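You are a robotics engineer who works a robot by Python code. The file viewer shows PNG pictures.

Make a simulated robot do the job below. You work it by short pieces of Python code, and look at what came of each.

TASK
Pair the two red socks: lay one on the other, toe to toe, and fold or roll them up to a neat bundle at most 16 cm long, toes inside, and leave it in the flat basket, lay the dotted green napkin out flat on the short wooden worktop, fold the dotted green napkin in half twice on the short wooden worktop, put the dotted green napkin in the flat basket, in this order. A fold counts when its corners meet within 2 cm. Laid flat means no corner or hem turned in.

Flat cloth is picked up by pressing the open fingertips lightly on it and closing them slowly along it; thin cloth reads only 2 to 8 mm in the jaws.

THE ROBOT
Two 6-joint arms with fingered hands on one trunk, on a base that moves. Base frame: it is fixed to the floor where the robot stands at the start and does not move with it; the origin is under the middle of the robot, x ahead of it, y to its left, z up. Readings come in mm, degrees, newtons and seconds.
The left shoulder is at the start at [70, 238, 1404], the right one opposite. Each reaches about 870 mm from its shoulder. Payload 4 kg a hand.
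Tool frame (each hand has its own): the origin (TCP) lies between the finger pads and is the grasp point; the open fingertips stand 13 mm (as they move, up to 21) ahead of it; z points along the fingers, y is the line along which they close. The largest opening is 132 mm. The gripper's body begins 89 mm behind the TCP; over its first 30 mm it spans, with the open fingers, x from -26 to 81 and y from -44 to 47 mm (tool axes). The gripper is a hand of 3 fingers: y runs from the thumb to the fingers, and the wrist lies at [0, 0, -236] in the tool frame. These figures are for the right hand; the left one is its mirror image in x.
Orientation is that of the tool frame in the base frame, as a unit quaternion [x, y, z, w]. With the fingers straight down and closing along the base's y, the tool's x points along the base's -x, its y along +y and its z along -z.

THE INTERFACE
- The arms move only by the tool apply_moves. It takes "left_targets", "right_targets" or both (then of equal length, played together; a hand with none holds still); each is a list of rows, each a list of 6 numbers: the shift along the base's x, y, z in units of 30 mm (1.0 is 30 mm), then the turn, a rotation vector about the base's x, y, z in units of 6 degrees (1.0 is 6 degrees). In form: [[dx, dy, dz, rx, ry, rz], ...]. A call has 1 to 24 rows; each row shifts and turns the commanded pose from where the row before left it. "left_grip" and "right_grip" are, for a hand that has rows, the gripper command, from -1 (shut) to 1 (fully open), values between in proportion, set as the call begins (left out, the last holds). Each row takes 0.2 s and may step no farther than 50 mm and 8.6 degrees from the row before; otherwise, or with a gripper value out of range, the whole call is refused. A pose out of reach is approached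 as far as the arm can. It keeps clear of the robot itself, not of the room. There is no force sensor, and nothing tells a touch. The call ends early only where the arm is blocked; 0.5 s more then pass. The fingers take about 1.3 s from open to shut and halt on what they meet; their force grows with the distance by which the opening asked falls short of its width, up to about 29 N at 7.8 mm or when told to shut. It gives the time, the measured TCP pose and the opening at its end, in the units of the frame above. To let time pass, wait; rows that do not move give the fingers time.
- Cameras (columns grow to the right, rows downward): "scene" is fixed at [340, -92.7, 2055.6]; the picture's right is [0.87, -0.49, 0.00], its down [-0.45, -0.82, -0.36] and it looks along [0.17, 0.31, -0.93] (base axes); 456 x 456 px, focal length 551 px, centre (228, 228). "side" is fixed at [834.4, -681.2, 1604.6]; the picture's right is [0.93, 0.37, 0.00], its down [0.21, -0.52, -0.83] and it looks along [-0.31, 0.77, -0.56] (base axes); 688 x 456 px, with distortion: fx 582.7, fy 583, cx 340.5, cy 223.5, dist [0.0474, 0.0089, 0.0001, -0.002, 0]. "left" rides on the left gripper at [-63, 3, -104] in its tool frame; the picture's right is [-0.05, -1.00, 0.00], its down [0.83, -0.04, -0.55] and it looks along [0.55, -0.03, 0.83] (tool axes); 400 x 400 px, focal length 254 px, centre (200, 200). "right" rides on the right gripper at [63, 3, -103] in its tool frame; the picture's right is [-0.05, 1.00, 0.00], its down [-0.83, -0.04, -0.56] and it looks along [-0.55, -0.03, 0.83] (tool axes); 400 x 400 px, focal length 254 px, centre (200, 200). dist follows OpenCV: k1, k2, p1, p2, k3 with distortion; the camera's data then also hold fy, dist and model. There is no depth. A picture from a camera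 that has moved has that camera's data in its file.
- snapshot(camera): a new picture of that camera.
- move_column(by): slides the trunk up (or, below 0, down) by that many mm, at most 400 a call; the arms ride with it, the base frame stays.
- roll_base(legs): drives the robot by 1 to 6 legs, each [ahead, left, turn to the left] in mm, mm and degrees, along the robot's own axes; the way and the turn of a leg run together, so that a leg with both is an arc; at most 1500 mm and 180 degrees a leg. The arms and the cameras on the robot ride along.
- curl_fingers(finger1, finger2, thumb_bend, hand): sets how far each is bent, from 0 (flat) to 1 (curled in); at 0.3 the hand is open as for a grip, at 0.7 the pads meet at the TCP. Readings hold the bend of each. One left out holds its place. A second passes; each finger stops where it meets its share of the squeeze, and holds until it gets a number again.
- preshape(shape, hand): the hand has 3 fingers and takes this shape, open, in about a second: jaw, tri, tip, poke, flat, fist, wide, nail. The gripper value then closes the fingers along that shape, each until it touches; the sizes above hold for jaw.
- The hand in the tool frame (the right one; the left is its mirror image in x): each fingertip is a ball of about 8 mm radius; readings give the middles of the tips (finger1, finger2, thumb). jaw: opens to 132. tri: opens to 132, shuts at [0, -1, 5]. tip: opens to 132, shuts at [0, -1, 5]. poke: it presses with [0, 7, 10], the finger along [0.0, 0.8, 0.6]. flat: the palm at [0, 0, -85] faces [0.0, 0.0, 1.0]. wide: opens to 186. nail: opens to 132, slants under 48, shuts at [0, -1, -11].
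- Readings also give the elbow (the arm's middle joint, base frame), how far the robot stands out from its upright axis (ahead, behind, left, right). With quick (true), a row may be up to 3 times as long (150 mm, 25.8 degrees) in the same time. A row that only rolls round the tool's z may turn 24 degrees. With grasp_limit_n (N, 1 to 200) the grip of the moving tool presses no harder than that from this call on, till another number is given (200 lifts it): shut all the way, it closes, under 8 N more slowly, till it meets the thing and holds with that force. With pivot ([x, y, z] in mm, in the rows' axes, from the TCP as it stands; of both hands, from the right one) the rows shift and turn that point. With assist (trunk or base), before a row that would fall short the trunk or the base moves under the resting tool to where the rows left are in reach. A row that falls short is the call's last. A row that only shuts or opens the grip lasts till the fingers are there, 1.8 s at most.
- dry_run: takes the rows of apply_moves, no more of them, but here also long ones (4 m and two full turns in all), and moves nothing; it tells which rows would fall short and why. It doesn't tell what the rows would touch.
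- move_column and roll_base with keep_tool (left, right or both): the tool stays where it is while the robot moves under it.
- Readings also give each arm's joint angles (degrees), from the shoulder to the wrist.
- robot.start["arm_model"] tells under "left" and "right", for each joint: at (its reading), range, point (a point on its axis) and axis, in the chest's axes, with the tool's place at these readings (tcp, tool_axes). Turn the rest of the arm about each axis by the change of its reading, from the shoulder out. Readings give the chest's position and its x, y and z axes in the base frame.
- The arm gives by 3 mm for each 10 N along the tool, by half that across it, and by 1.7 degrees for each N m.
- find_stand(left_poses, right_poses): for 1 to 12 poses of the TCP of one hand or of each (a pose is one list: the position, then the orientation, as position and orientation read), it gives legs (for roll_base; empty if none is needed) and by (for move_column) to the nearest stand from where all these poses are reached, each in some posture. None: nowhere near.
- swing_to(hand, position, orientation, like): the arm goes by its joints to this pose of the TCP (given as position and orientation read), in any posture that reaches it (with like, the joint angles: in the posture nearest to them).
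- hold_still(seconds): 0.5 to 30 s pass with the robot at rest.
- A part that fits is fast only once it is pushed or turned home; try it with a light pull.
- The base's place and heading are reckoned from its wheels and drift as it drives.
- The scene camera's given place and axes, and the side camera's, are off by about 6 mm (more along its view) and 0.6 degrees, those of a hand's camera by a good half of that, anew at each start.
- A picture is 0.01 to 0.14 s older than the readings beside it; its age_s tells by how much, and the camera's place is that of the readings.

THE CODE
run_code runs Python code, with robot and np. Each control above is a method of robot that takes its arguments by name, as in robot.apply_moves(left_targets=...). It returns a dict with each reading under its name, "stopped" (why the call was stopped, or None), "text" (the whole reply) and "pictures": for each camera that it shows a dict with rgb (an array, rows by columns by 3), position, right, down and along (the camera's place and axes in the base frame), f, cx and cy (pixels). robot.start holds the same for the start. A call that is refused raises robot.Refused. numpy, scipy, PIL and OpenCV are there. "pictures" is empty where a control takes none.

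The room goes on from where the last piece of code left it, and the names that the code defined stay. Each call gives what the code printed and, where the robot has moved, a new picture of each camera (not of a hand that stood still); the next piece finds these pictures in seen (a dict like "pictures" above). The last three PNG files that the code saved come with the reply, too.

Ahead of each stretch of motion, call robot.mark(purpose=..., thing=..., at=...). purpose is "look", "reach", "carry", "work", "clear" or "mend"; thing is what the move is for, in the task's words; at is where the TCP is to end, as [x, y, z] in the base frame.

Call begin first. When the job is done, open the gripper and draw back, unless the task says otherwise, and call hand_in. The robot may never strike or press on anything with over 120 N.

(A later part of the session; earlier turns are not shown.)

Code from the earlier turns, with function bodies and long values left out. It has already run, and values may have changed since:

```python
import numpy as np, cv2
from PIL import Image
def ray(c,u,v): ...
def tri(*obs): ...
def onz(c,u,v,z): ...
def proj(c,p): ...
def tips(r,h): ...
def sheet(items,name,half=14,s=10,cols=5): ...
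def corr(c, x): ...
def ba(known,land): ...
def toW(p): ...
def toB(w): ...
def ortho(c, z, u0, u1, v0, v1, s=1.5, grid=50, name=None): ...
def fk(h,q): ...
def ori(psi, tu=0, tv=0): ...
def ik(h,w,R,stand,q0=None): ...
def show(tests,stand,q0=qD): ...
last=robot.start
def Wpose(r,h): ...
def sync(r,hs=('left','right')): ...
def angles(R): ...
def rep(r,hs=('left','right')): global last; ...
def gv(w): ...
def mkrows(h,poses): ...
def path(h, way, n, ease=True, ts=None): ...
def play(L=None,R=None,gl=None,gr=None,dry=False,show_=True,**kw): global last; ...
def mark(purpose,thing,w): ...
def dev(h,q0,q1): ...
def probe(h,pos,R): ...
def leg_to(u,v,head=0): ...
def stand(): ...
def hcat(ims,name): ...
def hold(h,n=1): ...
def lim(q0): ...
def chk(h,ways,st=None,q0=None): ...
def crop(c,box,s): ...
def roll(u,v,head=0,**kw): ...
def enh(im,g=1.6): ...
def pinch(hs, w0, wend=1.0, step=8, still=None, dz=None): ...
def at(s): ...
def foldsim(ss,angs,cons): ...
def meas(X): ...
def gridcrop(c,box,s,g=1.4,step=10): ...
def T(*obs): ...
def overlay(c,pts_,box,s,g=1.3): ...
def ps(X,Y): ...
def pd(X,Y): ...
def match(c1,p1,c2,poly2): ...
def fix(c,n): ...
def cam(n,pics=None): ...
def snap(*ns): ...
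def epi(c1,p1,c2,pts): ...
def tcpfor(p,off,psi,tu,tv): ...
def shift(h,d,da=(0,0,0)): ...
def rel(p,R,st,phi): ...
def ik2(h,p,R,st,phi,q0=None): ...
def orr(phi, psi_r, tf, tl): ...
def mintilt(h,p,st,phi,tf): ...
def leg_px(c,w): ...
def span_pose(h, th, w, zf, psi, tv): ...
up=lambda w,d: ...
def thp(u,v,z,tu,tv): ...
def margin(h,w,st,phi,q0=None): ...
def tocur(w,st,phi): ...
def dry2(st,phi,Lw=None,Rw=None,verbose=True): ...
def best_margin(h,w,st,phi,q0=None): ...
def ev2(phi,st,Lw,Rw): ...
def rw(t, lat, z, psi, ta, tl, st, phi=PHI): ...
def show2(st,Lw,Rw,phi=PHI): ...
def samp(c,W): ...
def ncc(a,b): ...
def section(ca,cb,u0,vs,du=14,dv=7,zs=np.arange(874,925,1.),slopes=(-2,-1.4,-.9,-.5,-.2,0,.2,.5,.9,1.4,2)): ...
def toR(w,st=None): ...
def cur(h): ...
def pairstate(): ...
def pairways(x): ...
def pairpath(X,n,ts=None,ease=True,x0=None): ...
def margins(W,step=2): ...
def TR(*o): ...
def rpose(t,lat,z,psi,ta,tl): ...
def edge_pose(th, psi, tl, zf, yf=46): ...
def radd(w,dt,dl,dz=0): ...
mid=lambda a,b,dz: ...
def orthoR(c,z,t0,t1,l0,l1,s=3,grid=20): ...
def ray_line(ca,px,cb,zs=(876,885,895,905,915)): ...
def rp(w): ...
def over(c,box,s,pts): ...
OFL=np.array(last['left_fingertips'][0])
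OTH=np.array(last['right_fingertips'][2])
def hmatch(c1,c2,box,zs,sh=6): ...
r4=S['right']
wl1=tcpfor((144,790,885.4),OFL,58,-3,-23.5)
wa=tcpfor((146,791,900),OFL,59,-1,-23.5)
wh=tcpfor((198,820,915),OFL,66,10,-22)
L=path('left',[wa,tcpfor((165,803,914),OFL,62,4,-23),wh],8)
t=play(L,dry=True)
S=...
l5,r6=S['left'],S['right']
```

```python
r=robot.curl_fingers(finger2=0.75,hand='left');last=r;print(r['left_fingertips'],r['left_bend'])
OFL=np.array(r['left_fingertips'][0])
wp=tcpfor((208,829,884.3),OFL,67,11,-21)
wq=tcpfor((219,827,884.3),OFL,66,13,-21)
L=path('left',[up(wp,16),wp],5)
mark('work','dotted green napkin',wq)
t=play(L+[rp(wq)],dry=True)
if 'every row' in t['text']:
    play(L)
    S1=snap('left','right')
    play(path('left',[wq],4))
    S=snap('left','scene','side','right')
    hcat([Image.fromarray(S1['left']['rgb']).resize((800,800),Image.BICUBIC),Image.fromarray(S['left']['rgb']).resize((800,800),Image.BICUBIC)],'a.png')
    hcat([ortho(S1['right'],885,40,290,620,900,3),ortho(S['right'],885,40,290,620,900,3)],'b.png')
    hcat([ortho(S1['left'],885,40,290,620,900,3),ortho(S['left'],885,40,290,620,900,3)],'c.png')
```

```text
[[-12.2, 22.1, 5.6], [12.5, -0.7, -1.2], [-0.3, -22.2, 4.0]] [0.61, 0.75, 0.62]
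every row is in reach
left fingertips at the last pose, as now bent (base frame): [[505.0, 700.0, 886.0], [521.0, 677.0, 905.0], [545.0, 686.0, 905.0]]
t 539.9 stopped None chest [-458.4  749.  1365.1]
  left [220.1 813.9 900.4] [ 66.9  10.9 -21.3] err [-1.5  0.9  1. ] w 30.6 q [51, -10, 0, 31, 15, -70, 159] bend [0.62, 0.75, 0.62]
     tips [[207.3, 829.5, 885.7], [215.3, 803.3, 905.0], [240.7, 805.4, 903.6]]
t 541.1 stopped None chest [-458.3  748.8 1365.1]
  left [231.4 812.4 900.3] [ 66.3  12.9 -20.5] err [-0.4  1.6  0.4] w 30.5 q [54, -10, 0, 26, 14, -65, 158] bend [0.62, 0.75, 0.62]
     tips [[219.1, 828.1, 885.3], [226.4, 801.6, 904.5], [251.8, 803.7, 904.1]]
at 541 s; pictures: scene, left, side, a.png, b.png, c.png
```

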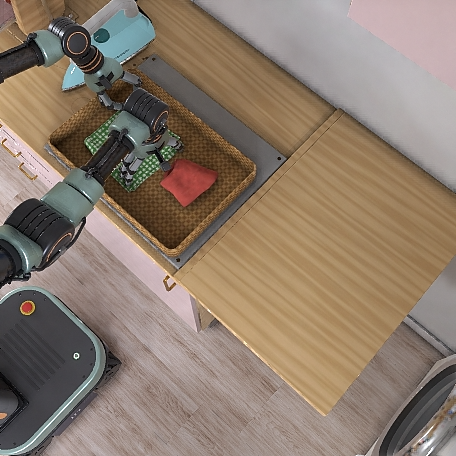

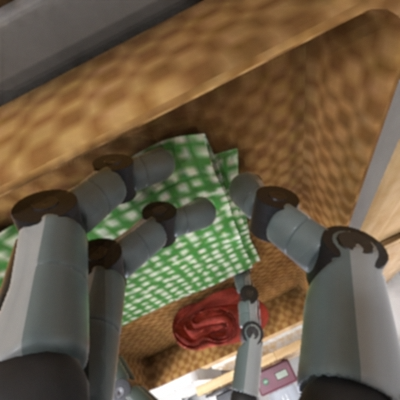

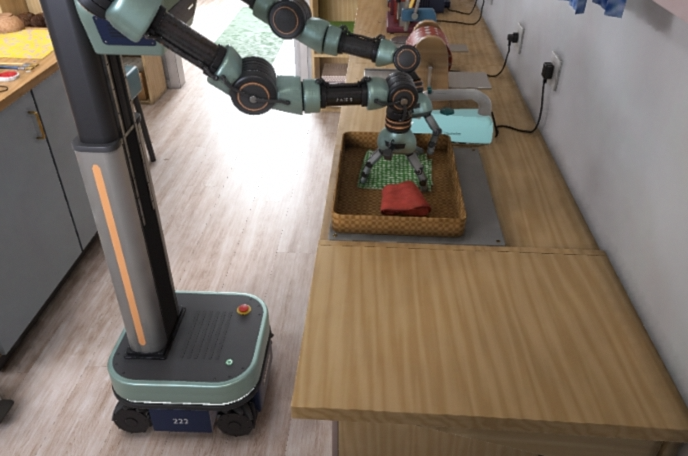

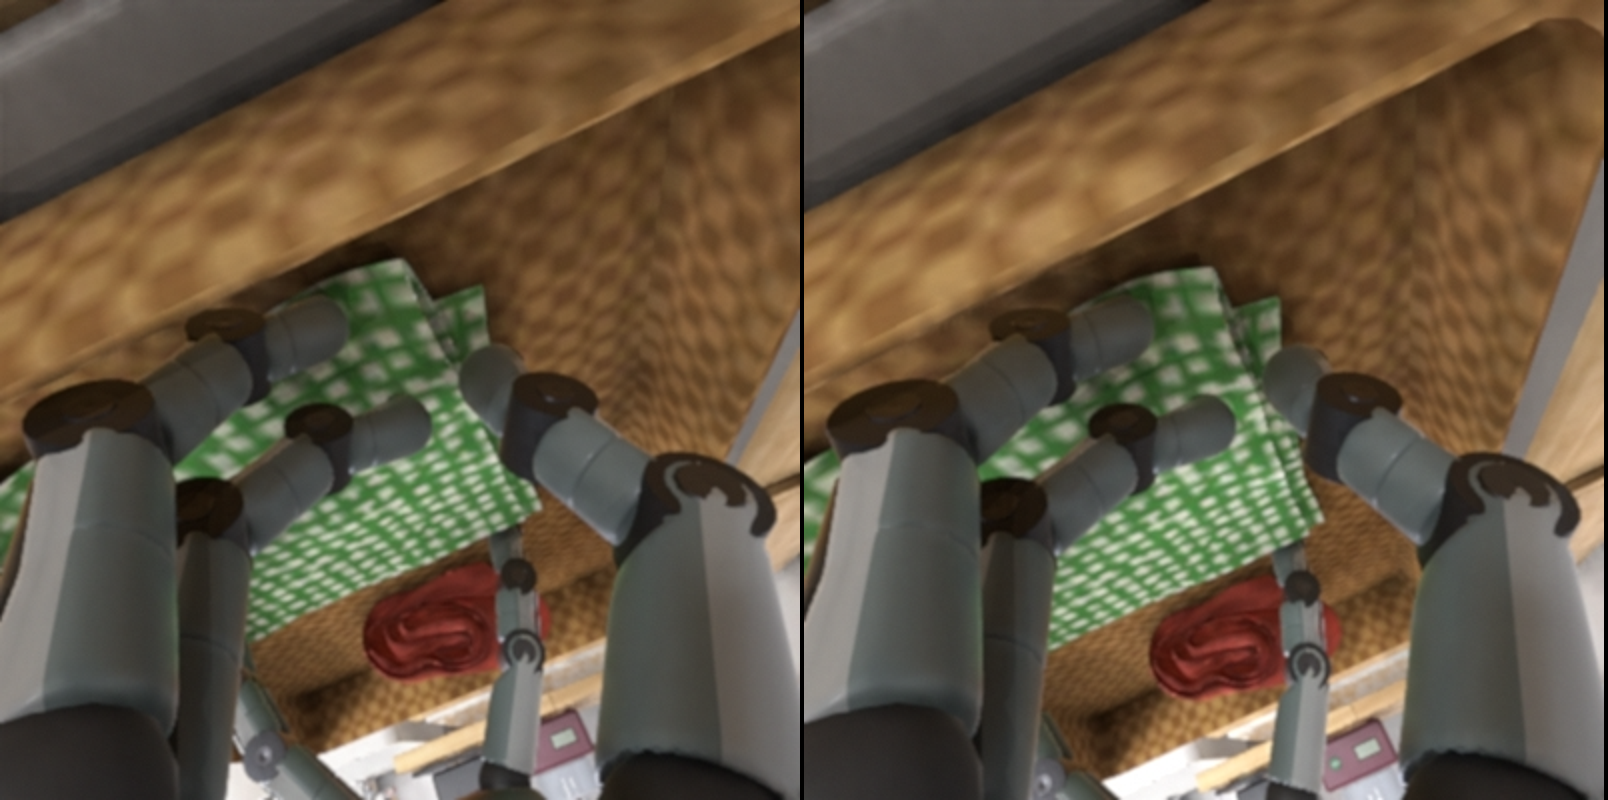

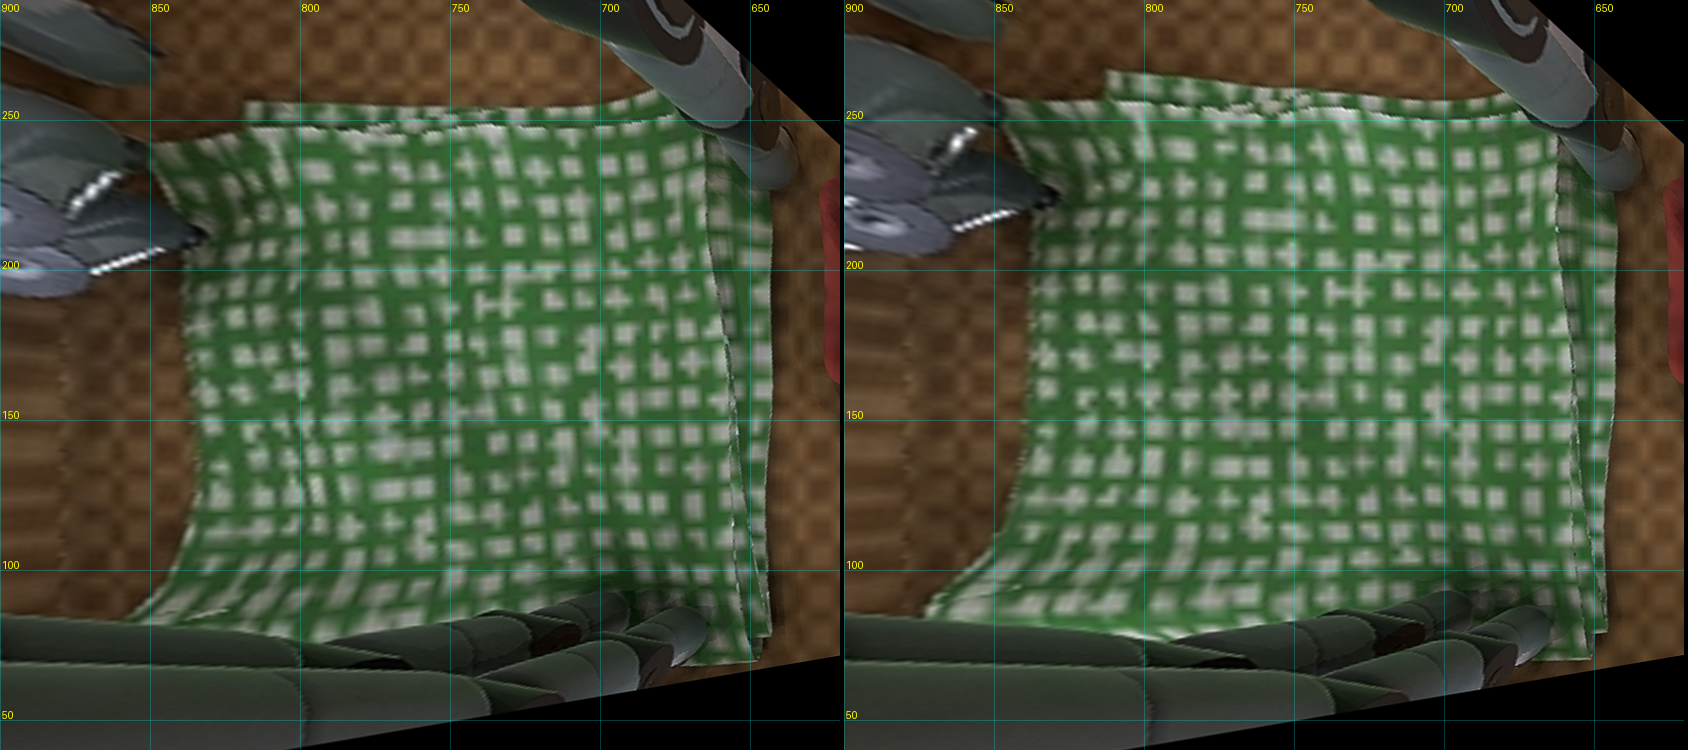

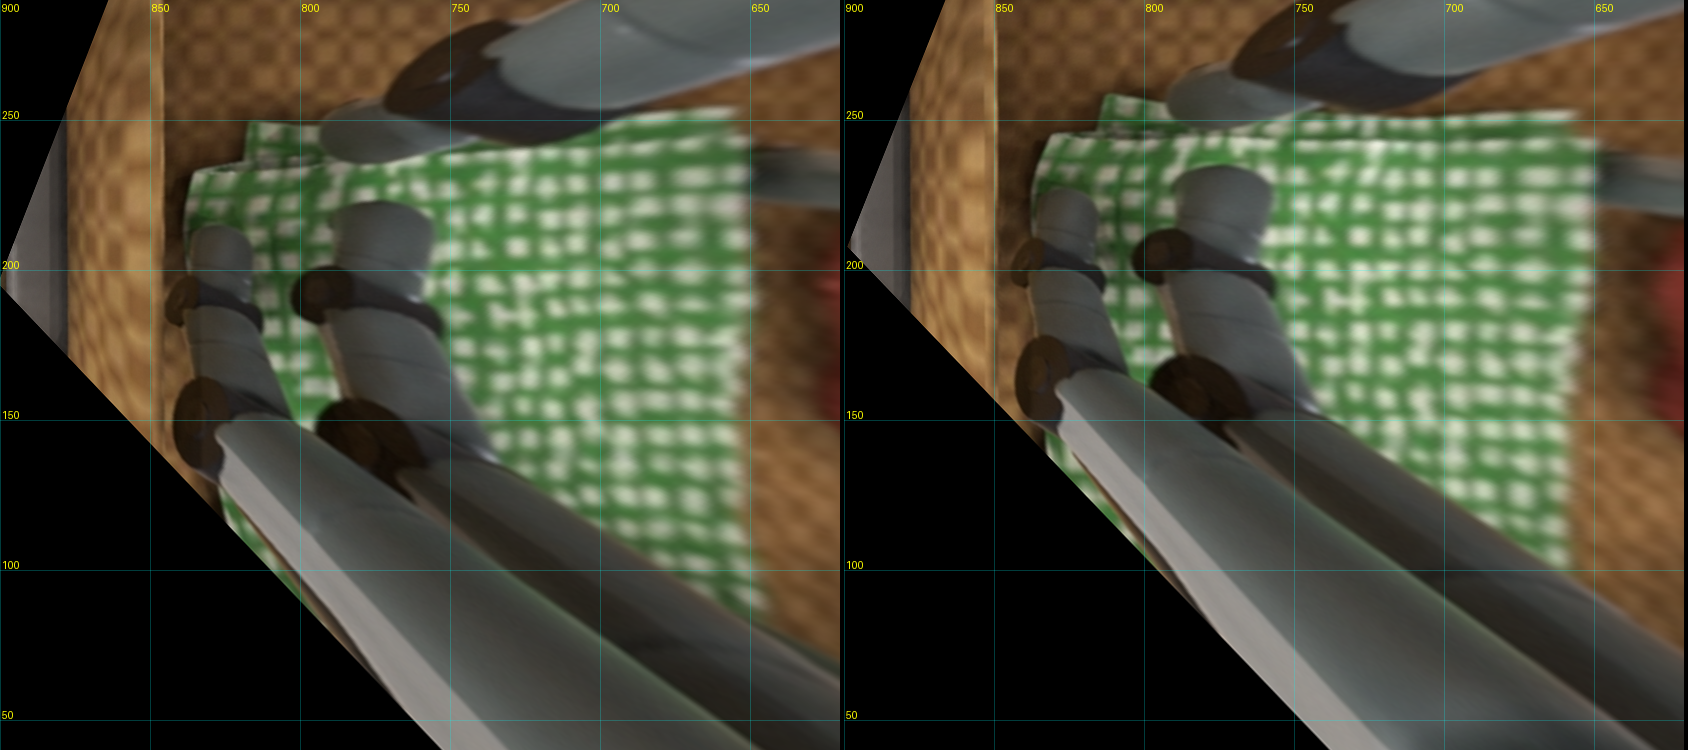

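```python
w0=cur('left')
wh=(243,814,932,66,17,-18)
L=path('left',[up(w0,14),wh],5)
mark('reach','dotted green napkin',wh)
t=play(L,dry=True)
if 'every row' in t['text']:
    play(L)
    r=robot.curl_fingers(finger1=0.38,finger2=0.68,hand='left');last=r;print(r['left_fingertips'],r['left_bend']);rep(r,['left'])
    S=snap('left','scene','side','right')
    hcat([Image.fromarray(S['left']['rgb']).resize((800,800),Image.BICUBIC),Image.fromarray(S['right']['rgb']).resize((800,800),Image.BICUBIC)],'a.png')
    hcat([ortho(S['left'],888,40,290,620,900,3),ortho(S['right'],885,40,290,620,900,3)],'b.png')
    hcat([gridcrop(S['scene'],(60,70,200,205),6),gridcrop(S['side'],(340,120,450,200),9)],'c.png')
```

```text
every row is in reach
left fingertips at the last pose, as now bent (base frame): [[516.0, 707.0, 918.0], [531.0, 683.0, 936.0], [555.0, 692.0, 938.0]]
t 542.6 stopped None chest [-458.6  749.  1365.1]
  left [241.6 812.6 934.6] [ 65.9  17.1 -18.1] err [-1.4 -1.4  2.6] w 31.2 q [48, -11, 0, 42, 9, -71, 161] bend [0.62, 0.75, 0.62]
     tips [[229.3, 830.4, 918.6], [236.5, 801.6, 938.0], [261.9, 804.0, 939.6]]
[[-12.0, 59.9, 4.5], [12.2, 10.1, 4.5], [-0.3, -22.2, 4.0]] [0.38, 0.68, 0.62]
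t 543.6 stopped None chest [-458.3  748.9 1365.1]
  left [242.6 814.4 933.7] [ 65.9  17.1 -18.1] err [-0.4  0.4  1.7] w 69.6 q [48, -11, 0, 41, 9, -71, 161] bend [0.38, 0.68, 0.62]
     tips [[197.9, 844.3, 904.3], [230.0, 805.7, 927.7], [262.8, 805.7, 938.7]]
at 544 s; pictures: scene, left, side, a.png, b.png, c.png
```

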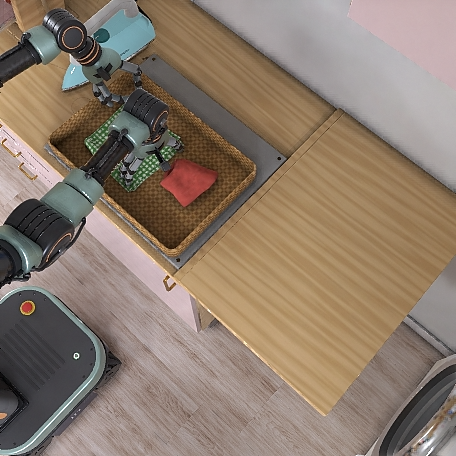

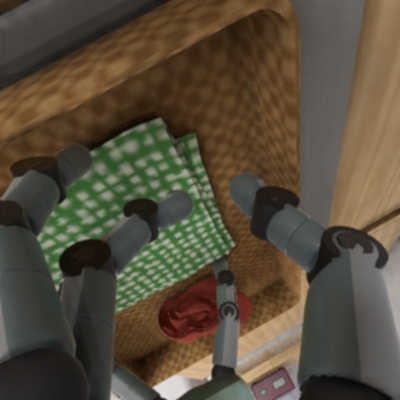

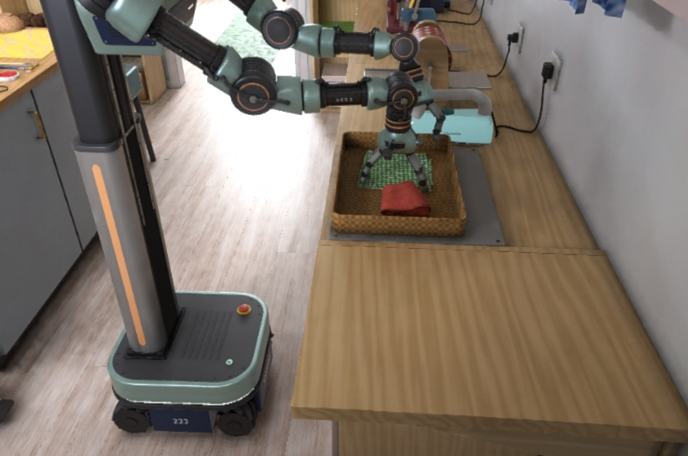

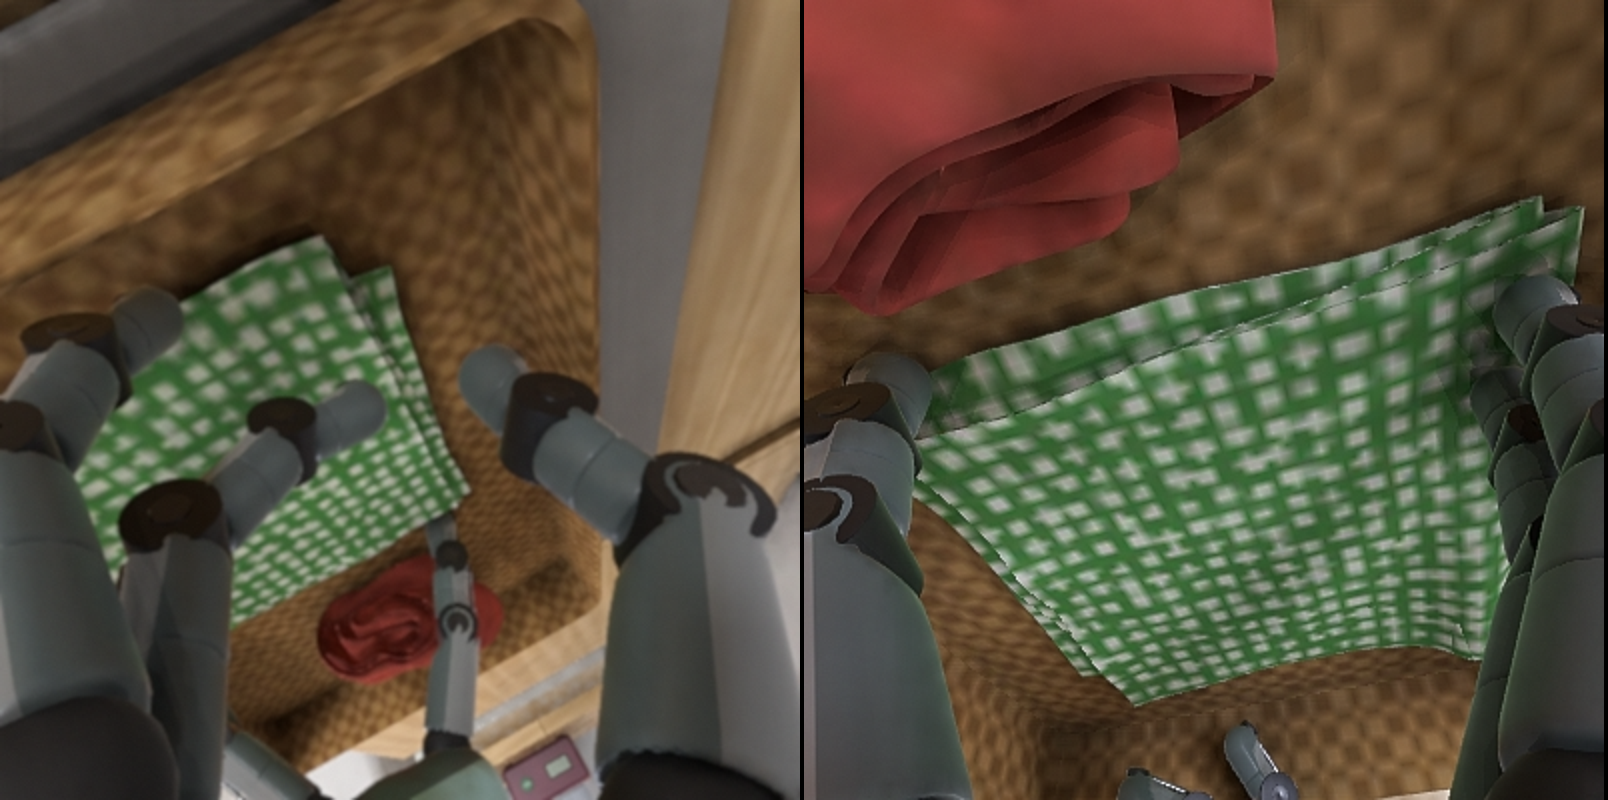

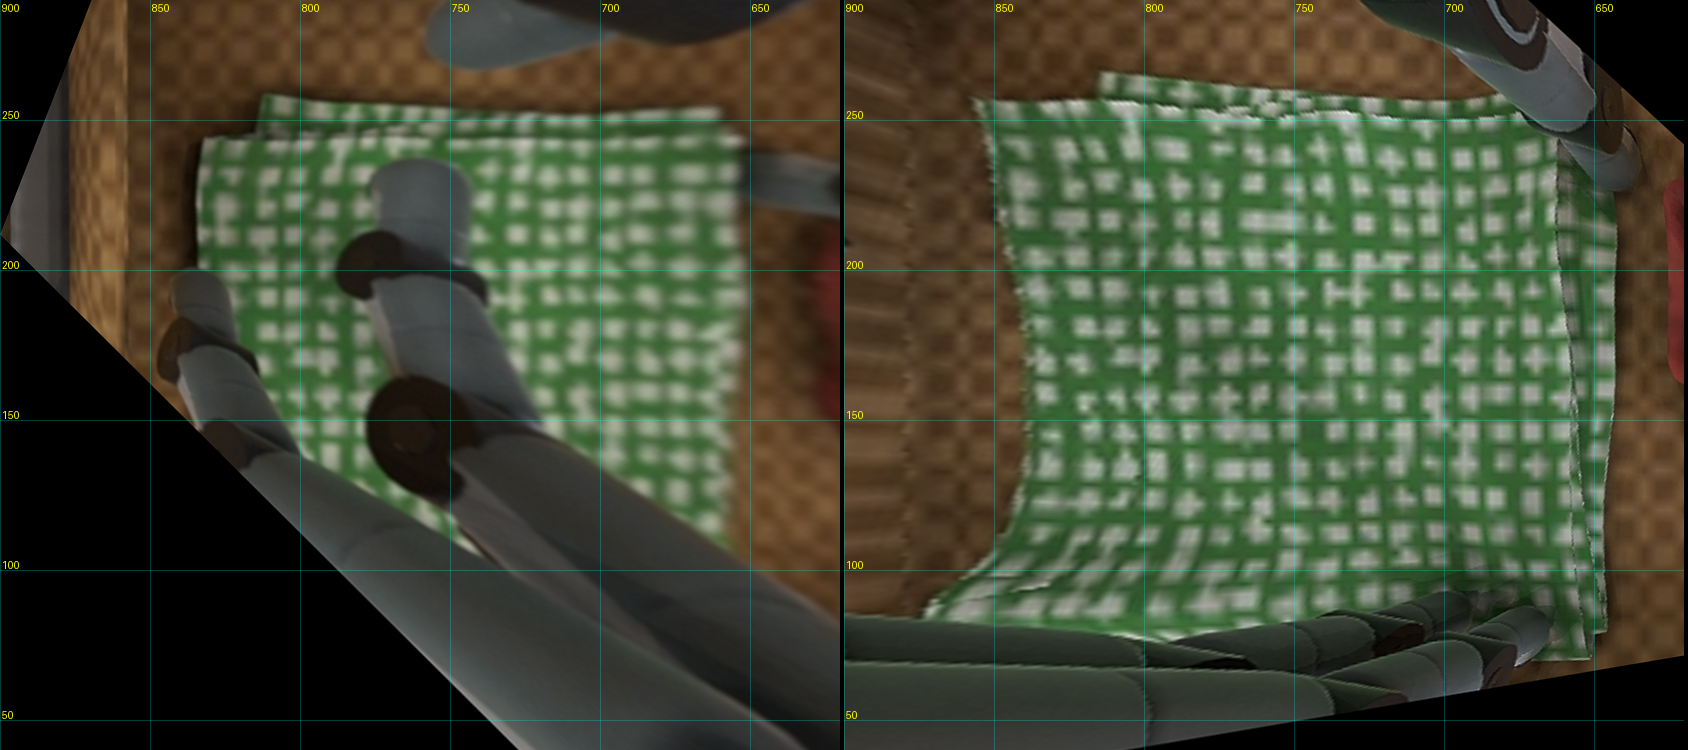

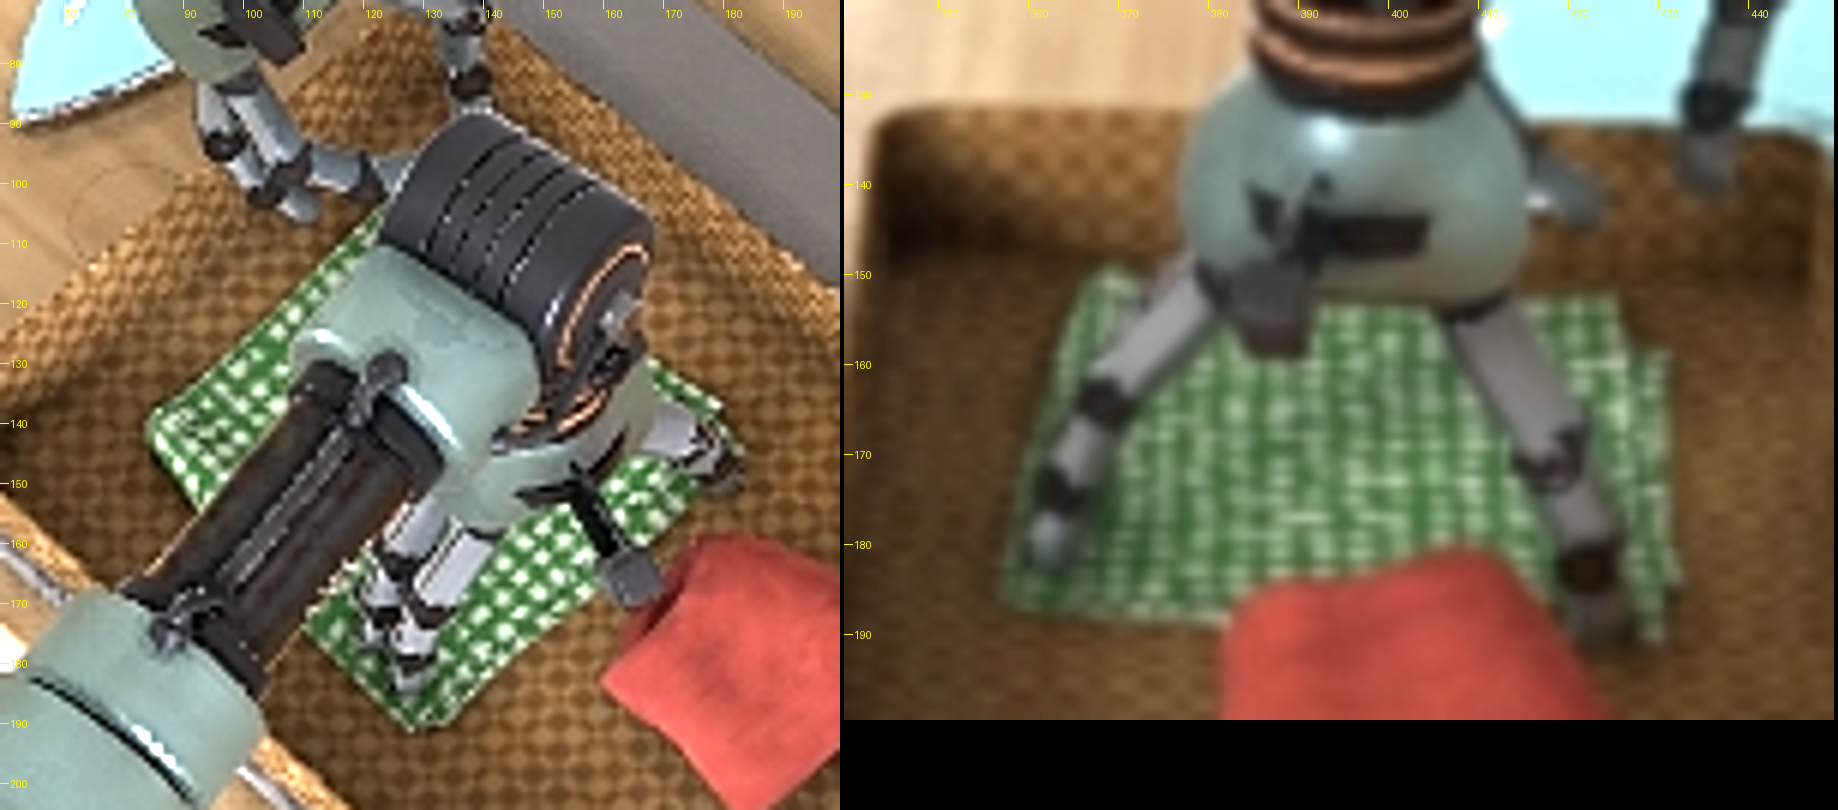

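```python
OFL=np.array(last['left_fingertips'][0])
wp=tcpfor((213,846.5,886),OFL,65,19,-15)
wq=tcpfor((214,832,886),OFL,65,19,-18)
we=tcpfor((215,820,886),OFL,65,19.5,-21)
L=path('left',[tcpfor((208,847,899),OFL,65.5,18.5,-16),wp],4)
mark('work','dotted green napkin',we)
t=play(L+[rp(wq),rp(we)],dry=True)
if 'every row' in t['text']:
    play(L)
    S1=snap('left','right')
    play(path('left',[wq],4))
    S=snap('left','scene','side','right')
    hcat([Image.fromarray(S['left']['rgb']).resize((800,800),Image.BICUBIC),Image.fromarray(S['right']['rgb']).resize((800,800),Image.BICUBIC)],'a.png')
    hcat([ortho(S1['right'],885,40,290,620,900,3),ortho(S['right'],885,40,290,620,900,3)],'b.png')
    hcat([ortho(S1['left'],888,40,290,620,900,3),ortho(S['left'],888,40,290,620,900,3)],'c.png')
```

```text
every row is in reach
left fingertips at the last pose, as now bent (base frame): [[504.0, 692.0, 887.0], [543.0, 665.0, 913.0], [575.0, 674.0, 926.0]]
t 544.7 stopped None chest [-458.7  748.9 1364.6]
  left [255.4 815.9 917.2] [ 65.1  18.9 -14.9] err [-1.2  1.1  2.1] w 69.8 q [52, -12, 0, 31, 6, -63, 160] bend [0.38, 0.68, 0.62]
     tips [[210.6, 848.3, 887.4], [243.1, 807.5, 910.2], [275.5, 806.9, 922.3]]
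t 546.0 stopped None chest [-458.9  748.7 1364.9]
  left [257.4 801.4 917.6] [ 65.1  18.8 -17.5] err [ 0.1 -0.   0.8] w 69.8 q [55, -12, 0, 26, 9, -60, 159] bend [0.38, 0.68, 0.62]
     tips [[212.7, 832.8, 886.5], [244.9, 792.9, 911.0], [277.4, 792.5, 923.1]]
at 546 s; pictures: scene, left, side, a.png, b.png, c.png
```

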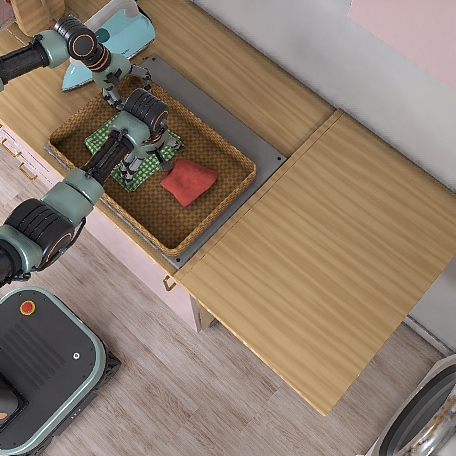

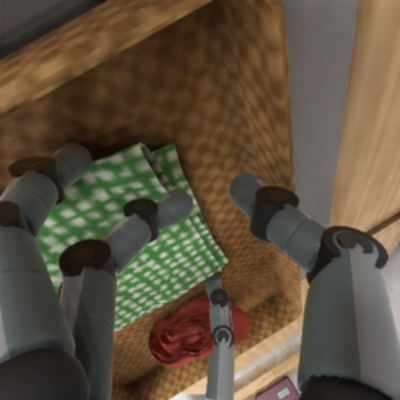

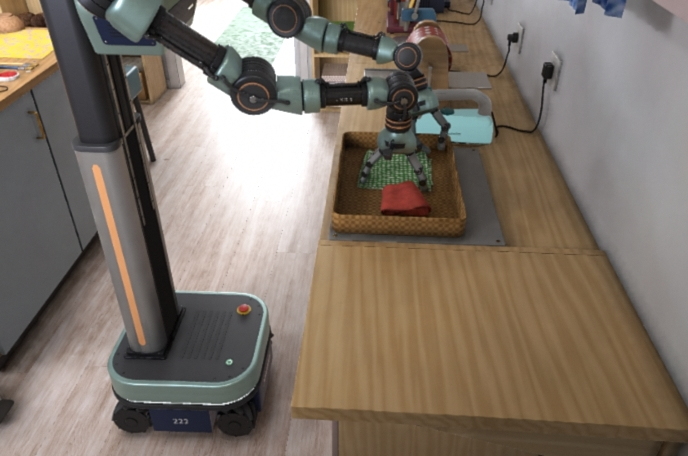

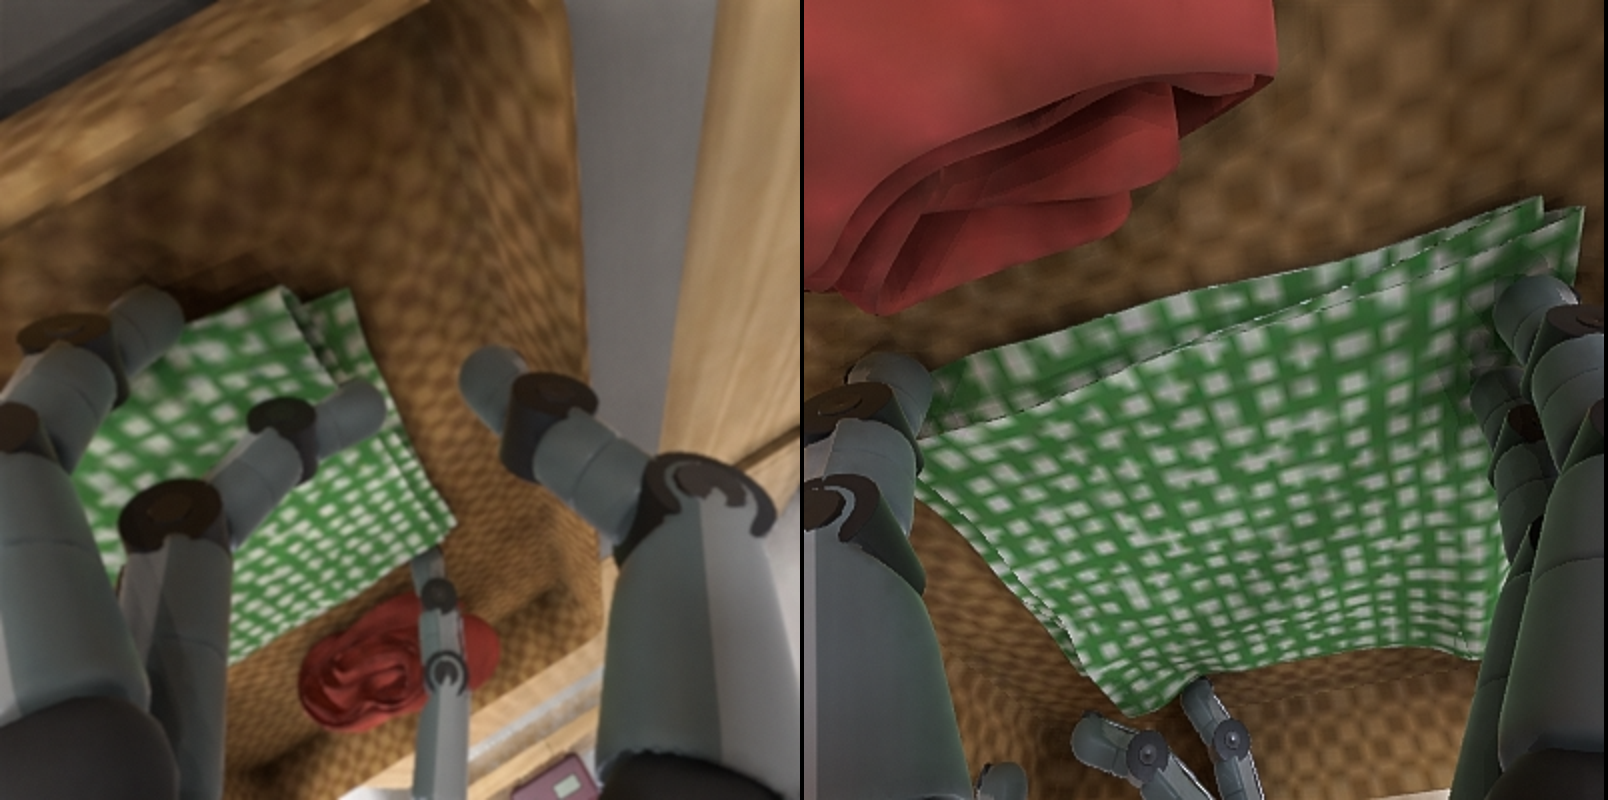

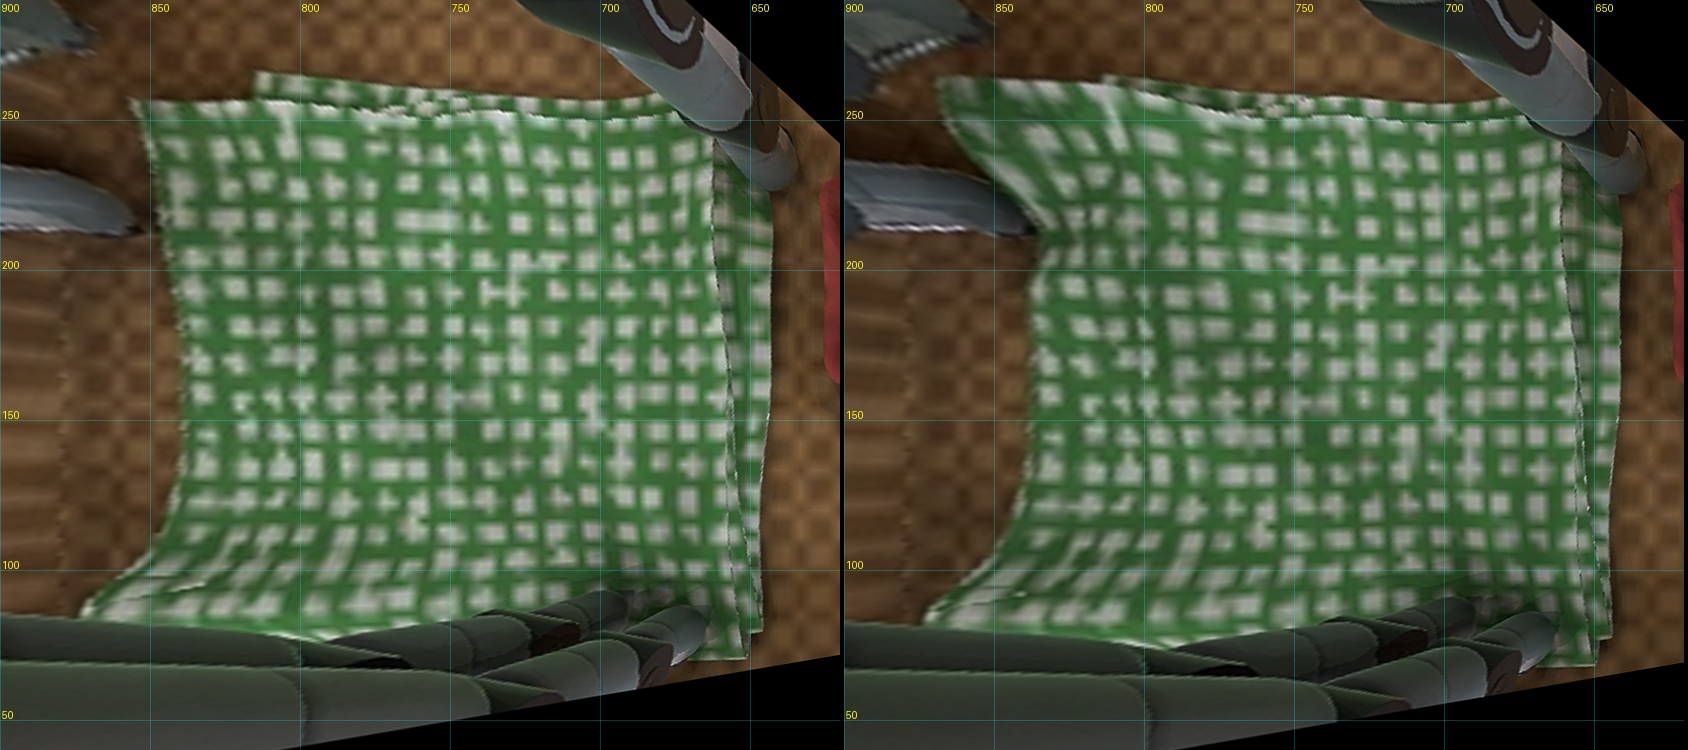

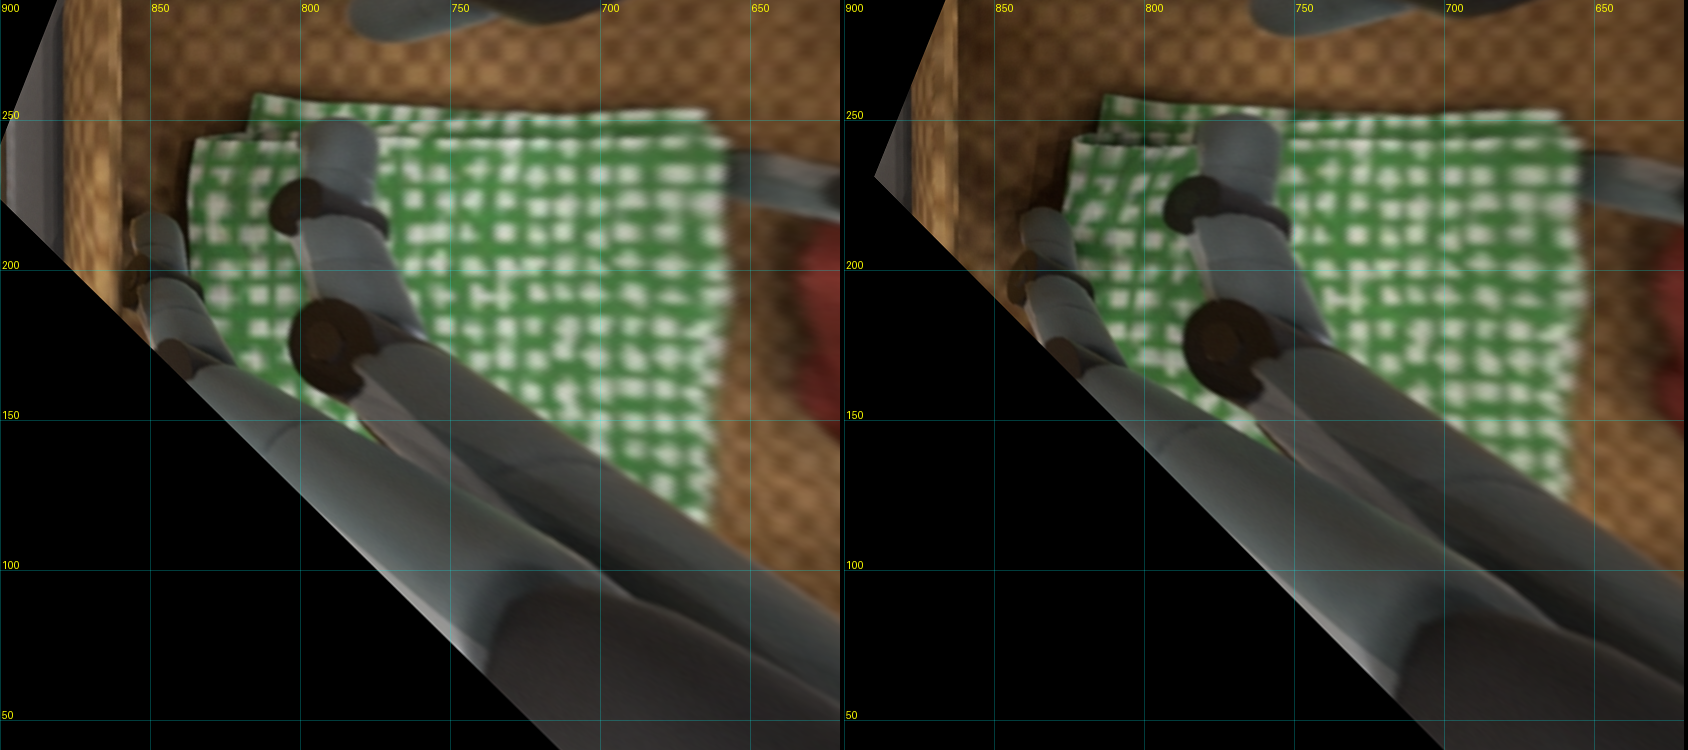

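```python
wp=tcpfor((252.5,803,894),OFL,67,29,-23)
print(wp,[(np.array(wp[:3])+ori(*wp[3:]).apply(o)).round(0) for o in last['left_fingertips']])
L=path('left',[tcpfor((215,836,902),OFL,65,19.5,-18),tcpfor((232,822,914),OFL,66,24,-20),tcpfor((250,805,908),OFL,67,28.5,-22.5),wp],9)
mark('reach','dotted green napkin',wp)
t=play(L+[rp(up(wp,-10))],dry=True)
if 'every row' in t['text']:
    play(L)
    S=snap('left','scene','side','right')
    hcat([Image.fromarray(S['left']['rgb']).resize((800,800),Image.BICUBIC),Image.fromarray(S['right']['rgb']).resize((800,800),Image.BICUBIC)],'a.png')
    hcat([ortho(S['left'],886,120,300,620,900,3),ortho(S['right'],886,120,300,620,900,3)],'b.png')
```

```text
(291.2, 777.9, 934.3, 67, 29, -23) [array([251., 804., 893.]), array([280., 768., 927.]), array([310., 771., 944.])]
every row is in reach
left fingertips at the last pose, as now bent (base frame): [[544.0, 687.0, 884.0], [581.0, 662.0, 917.0], [610.0, 673.0, 935.0]]
t 549.2 stopped None chest [-459.5  749.5 1363.9]
  left [290.7 778.  934.4] [ 67.1  28.8 -22.9] err [-0.5  0.1  0.1] w 69.8 q [55, -13, 0, 24, 15, -48, 157] bend [0.38, 0.68, 0.62]
     tips [[250.7, 803.7, 893.3], [279.7, 768.2, 926.9], [309.8, 770.8, 944.0]]
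at 549 s; pictures: scene, left, side, a.png, b.png
```

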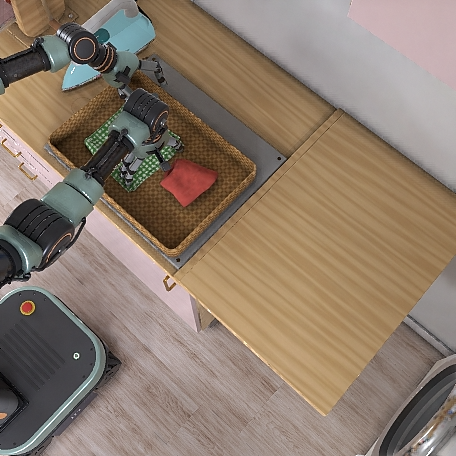

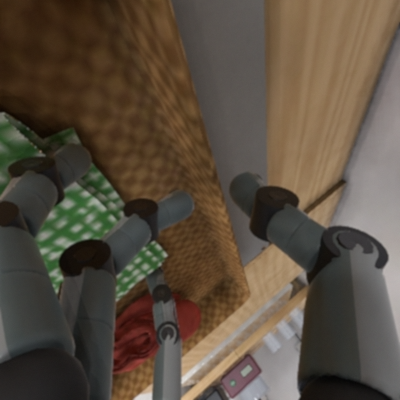

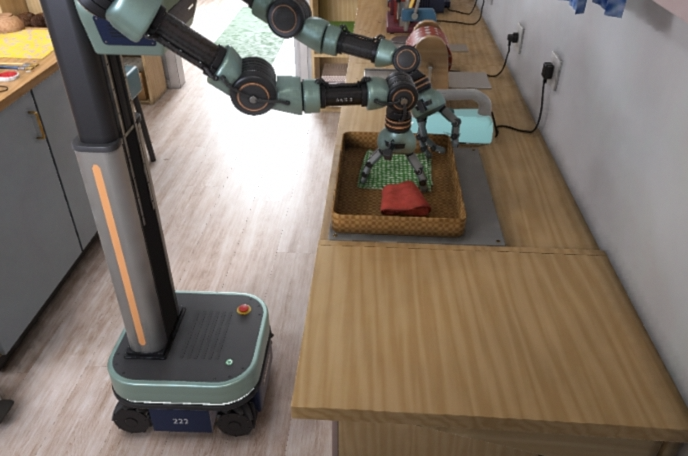

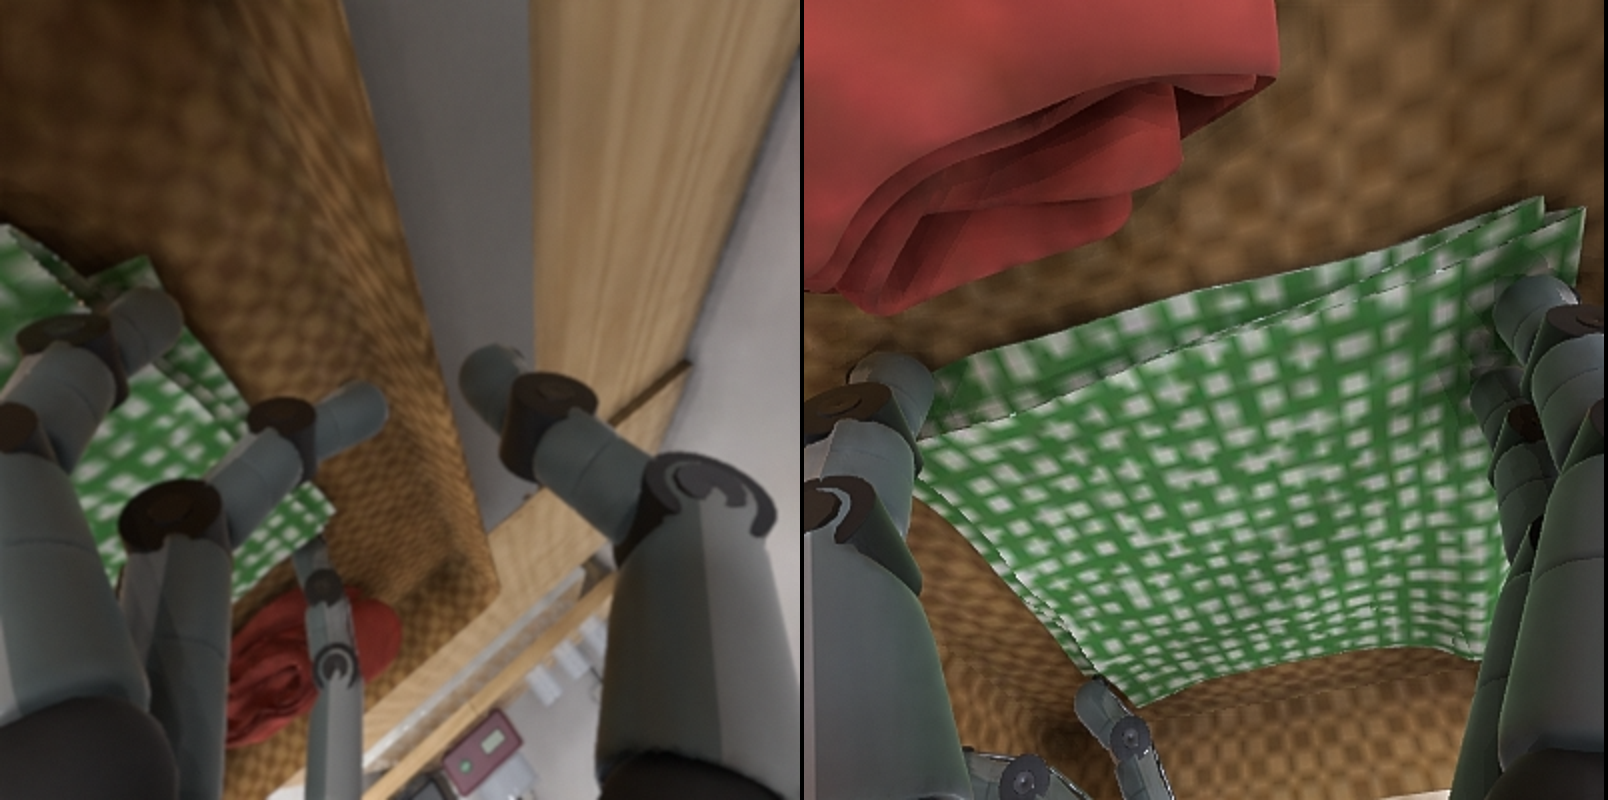

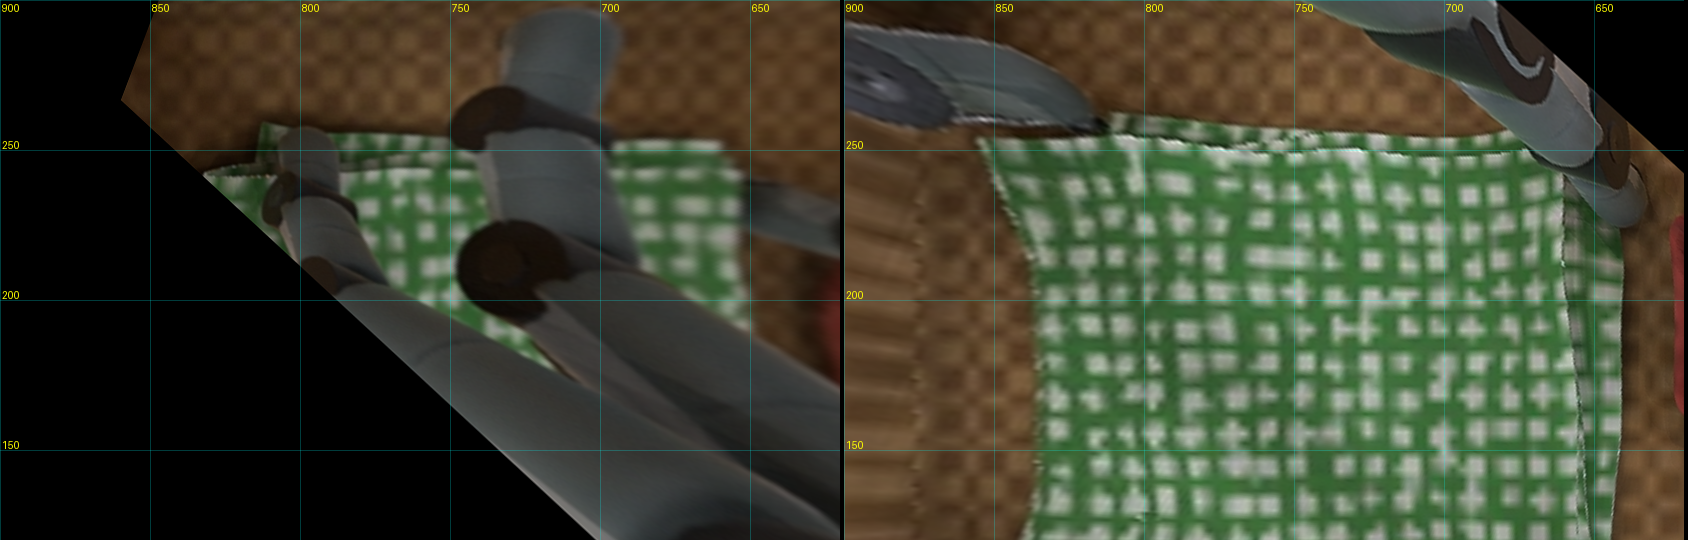

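```python
OFL=np.array(last['left_fingertips'][0])
wp=tcpfor((253.3,803.5,883.3),OFL,67,29,-23)
mark('work','dotted green napkin',wp)
play(path('left',[wp],3))
wa=tcpfor((232,645,900),OTH,76,-1.5,5)
wb=tcpfor((244,682,904),OTH,76,-2,9.5)
wc=tcpfor((246,692,893),OTH,76,-2,10.5)
R=path('right',[wa,wb,wc],7)
mark('reach','dotted green napkin',wc)
t=play(None,R+[rp(up(wc,-7))],dry=True)
if 'every row' in t['text']:
    play(None,R)
    S=snap('left','scene','side','right')
    hcat([Image.fromarray(S['left']['rgb']).resize((800,800),Image.BICUBIC),Image.fromarray(S['right']['rgb']).resize((800,800),Image.BICUBIC)],'a.png')
    hcat([ortho(S['left'],886,120,300,620,900,3),ortho(S['right'],886,120,300,620,900,3)],'b.png')
    hcat([gridcrop(S['scene'],(60,70,200,205),6),gridcrop(S['side'],(340,120,450,200),9)],'c.png')
    rep(last,['left'])
```

```text
t 550.3 stopped None chest [-460.1  749.3 1364. ]
  left [293.  779.  927.8] [ 67.3  28.9 -22.8] err [-0.1  1.2  3.2] w 68.3 q [60, -12, 0, 14, 18, -43, 155] bend [0.39, 0.68, 0.62]
     tips [[254.8, 803.4, 887.8], [282.2, 769.1, 920.3], [312.2, 771.8, 937.4]]
every row is in reach
right fingertips at the last pose, as now bent (base frame): [[425.0, 557.0, 895.0], [424.0, 580.0, 899.0], [572.0, 579.0, 886.0]]
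t 552.1 stopped None chest [-459.3  749.5 1364. ]
  right [174.8 708.7 903.9] [75.9 -2.1 10.3] err [1.1 0.3 1.1] w 131.4 q [53, -13, 0, 30, 3, -84, -154] bend [0.3, 0.3, 0.3]
     tips [[101.1, 715.3, 904.0], [104.9, 738.9, 906.8], [247.2, 691.4, 893.9]]
t 552.1 stopped None chest [-459.3  749.5 1364. ]
  left [293.6 779.  927.6] [ 67.2  28.7 -22.8] err [0.5 1.2 3. ] w 68.2 q [60, -12, 0, 13, 18, -43, 155] bend [0.39, 0.68, 0.62]
     tips [[255.3, 803.6, 887.8], [282.6, 769.2, 920.2], [312.7, 771.8, 937.1]]
at 552 s; pictures: scene, right, left, side, a.png, b.png, c.png
```

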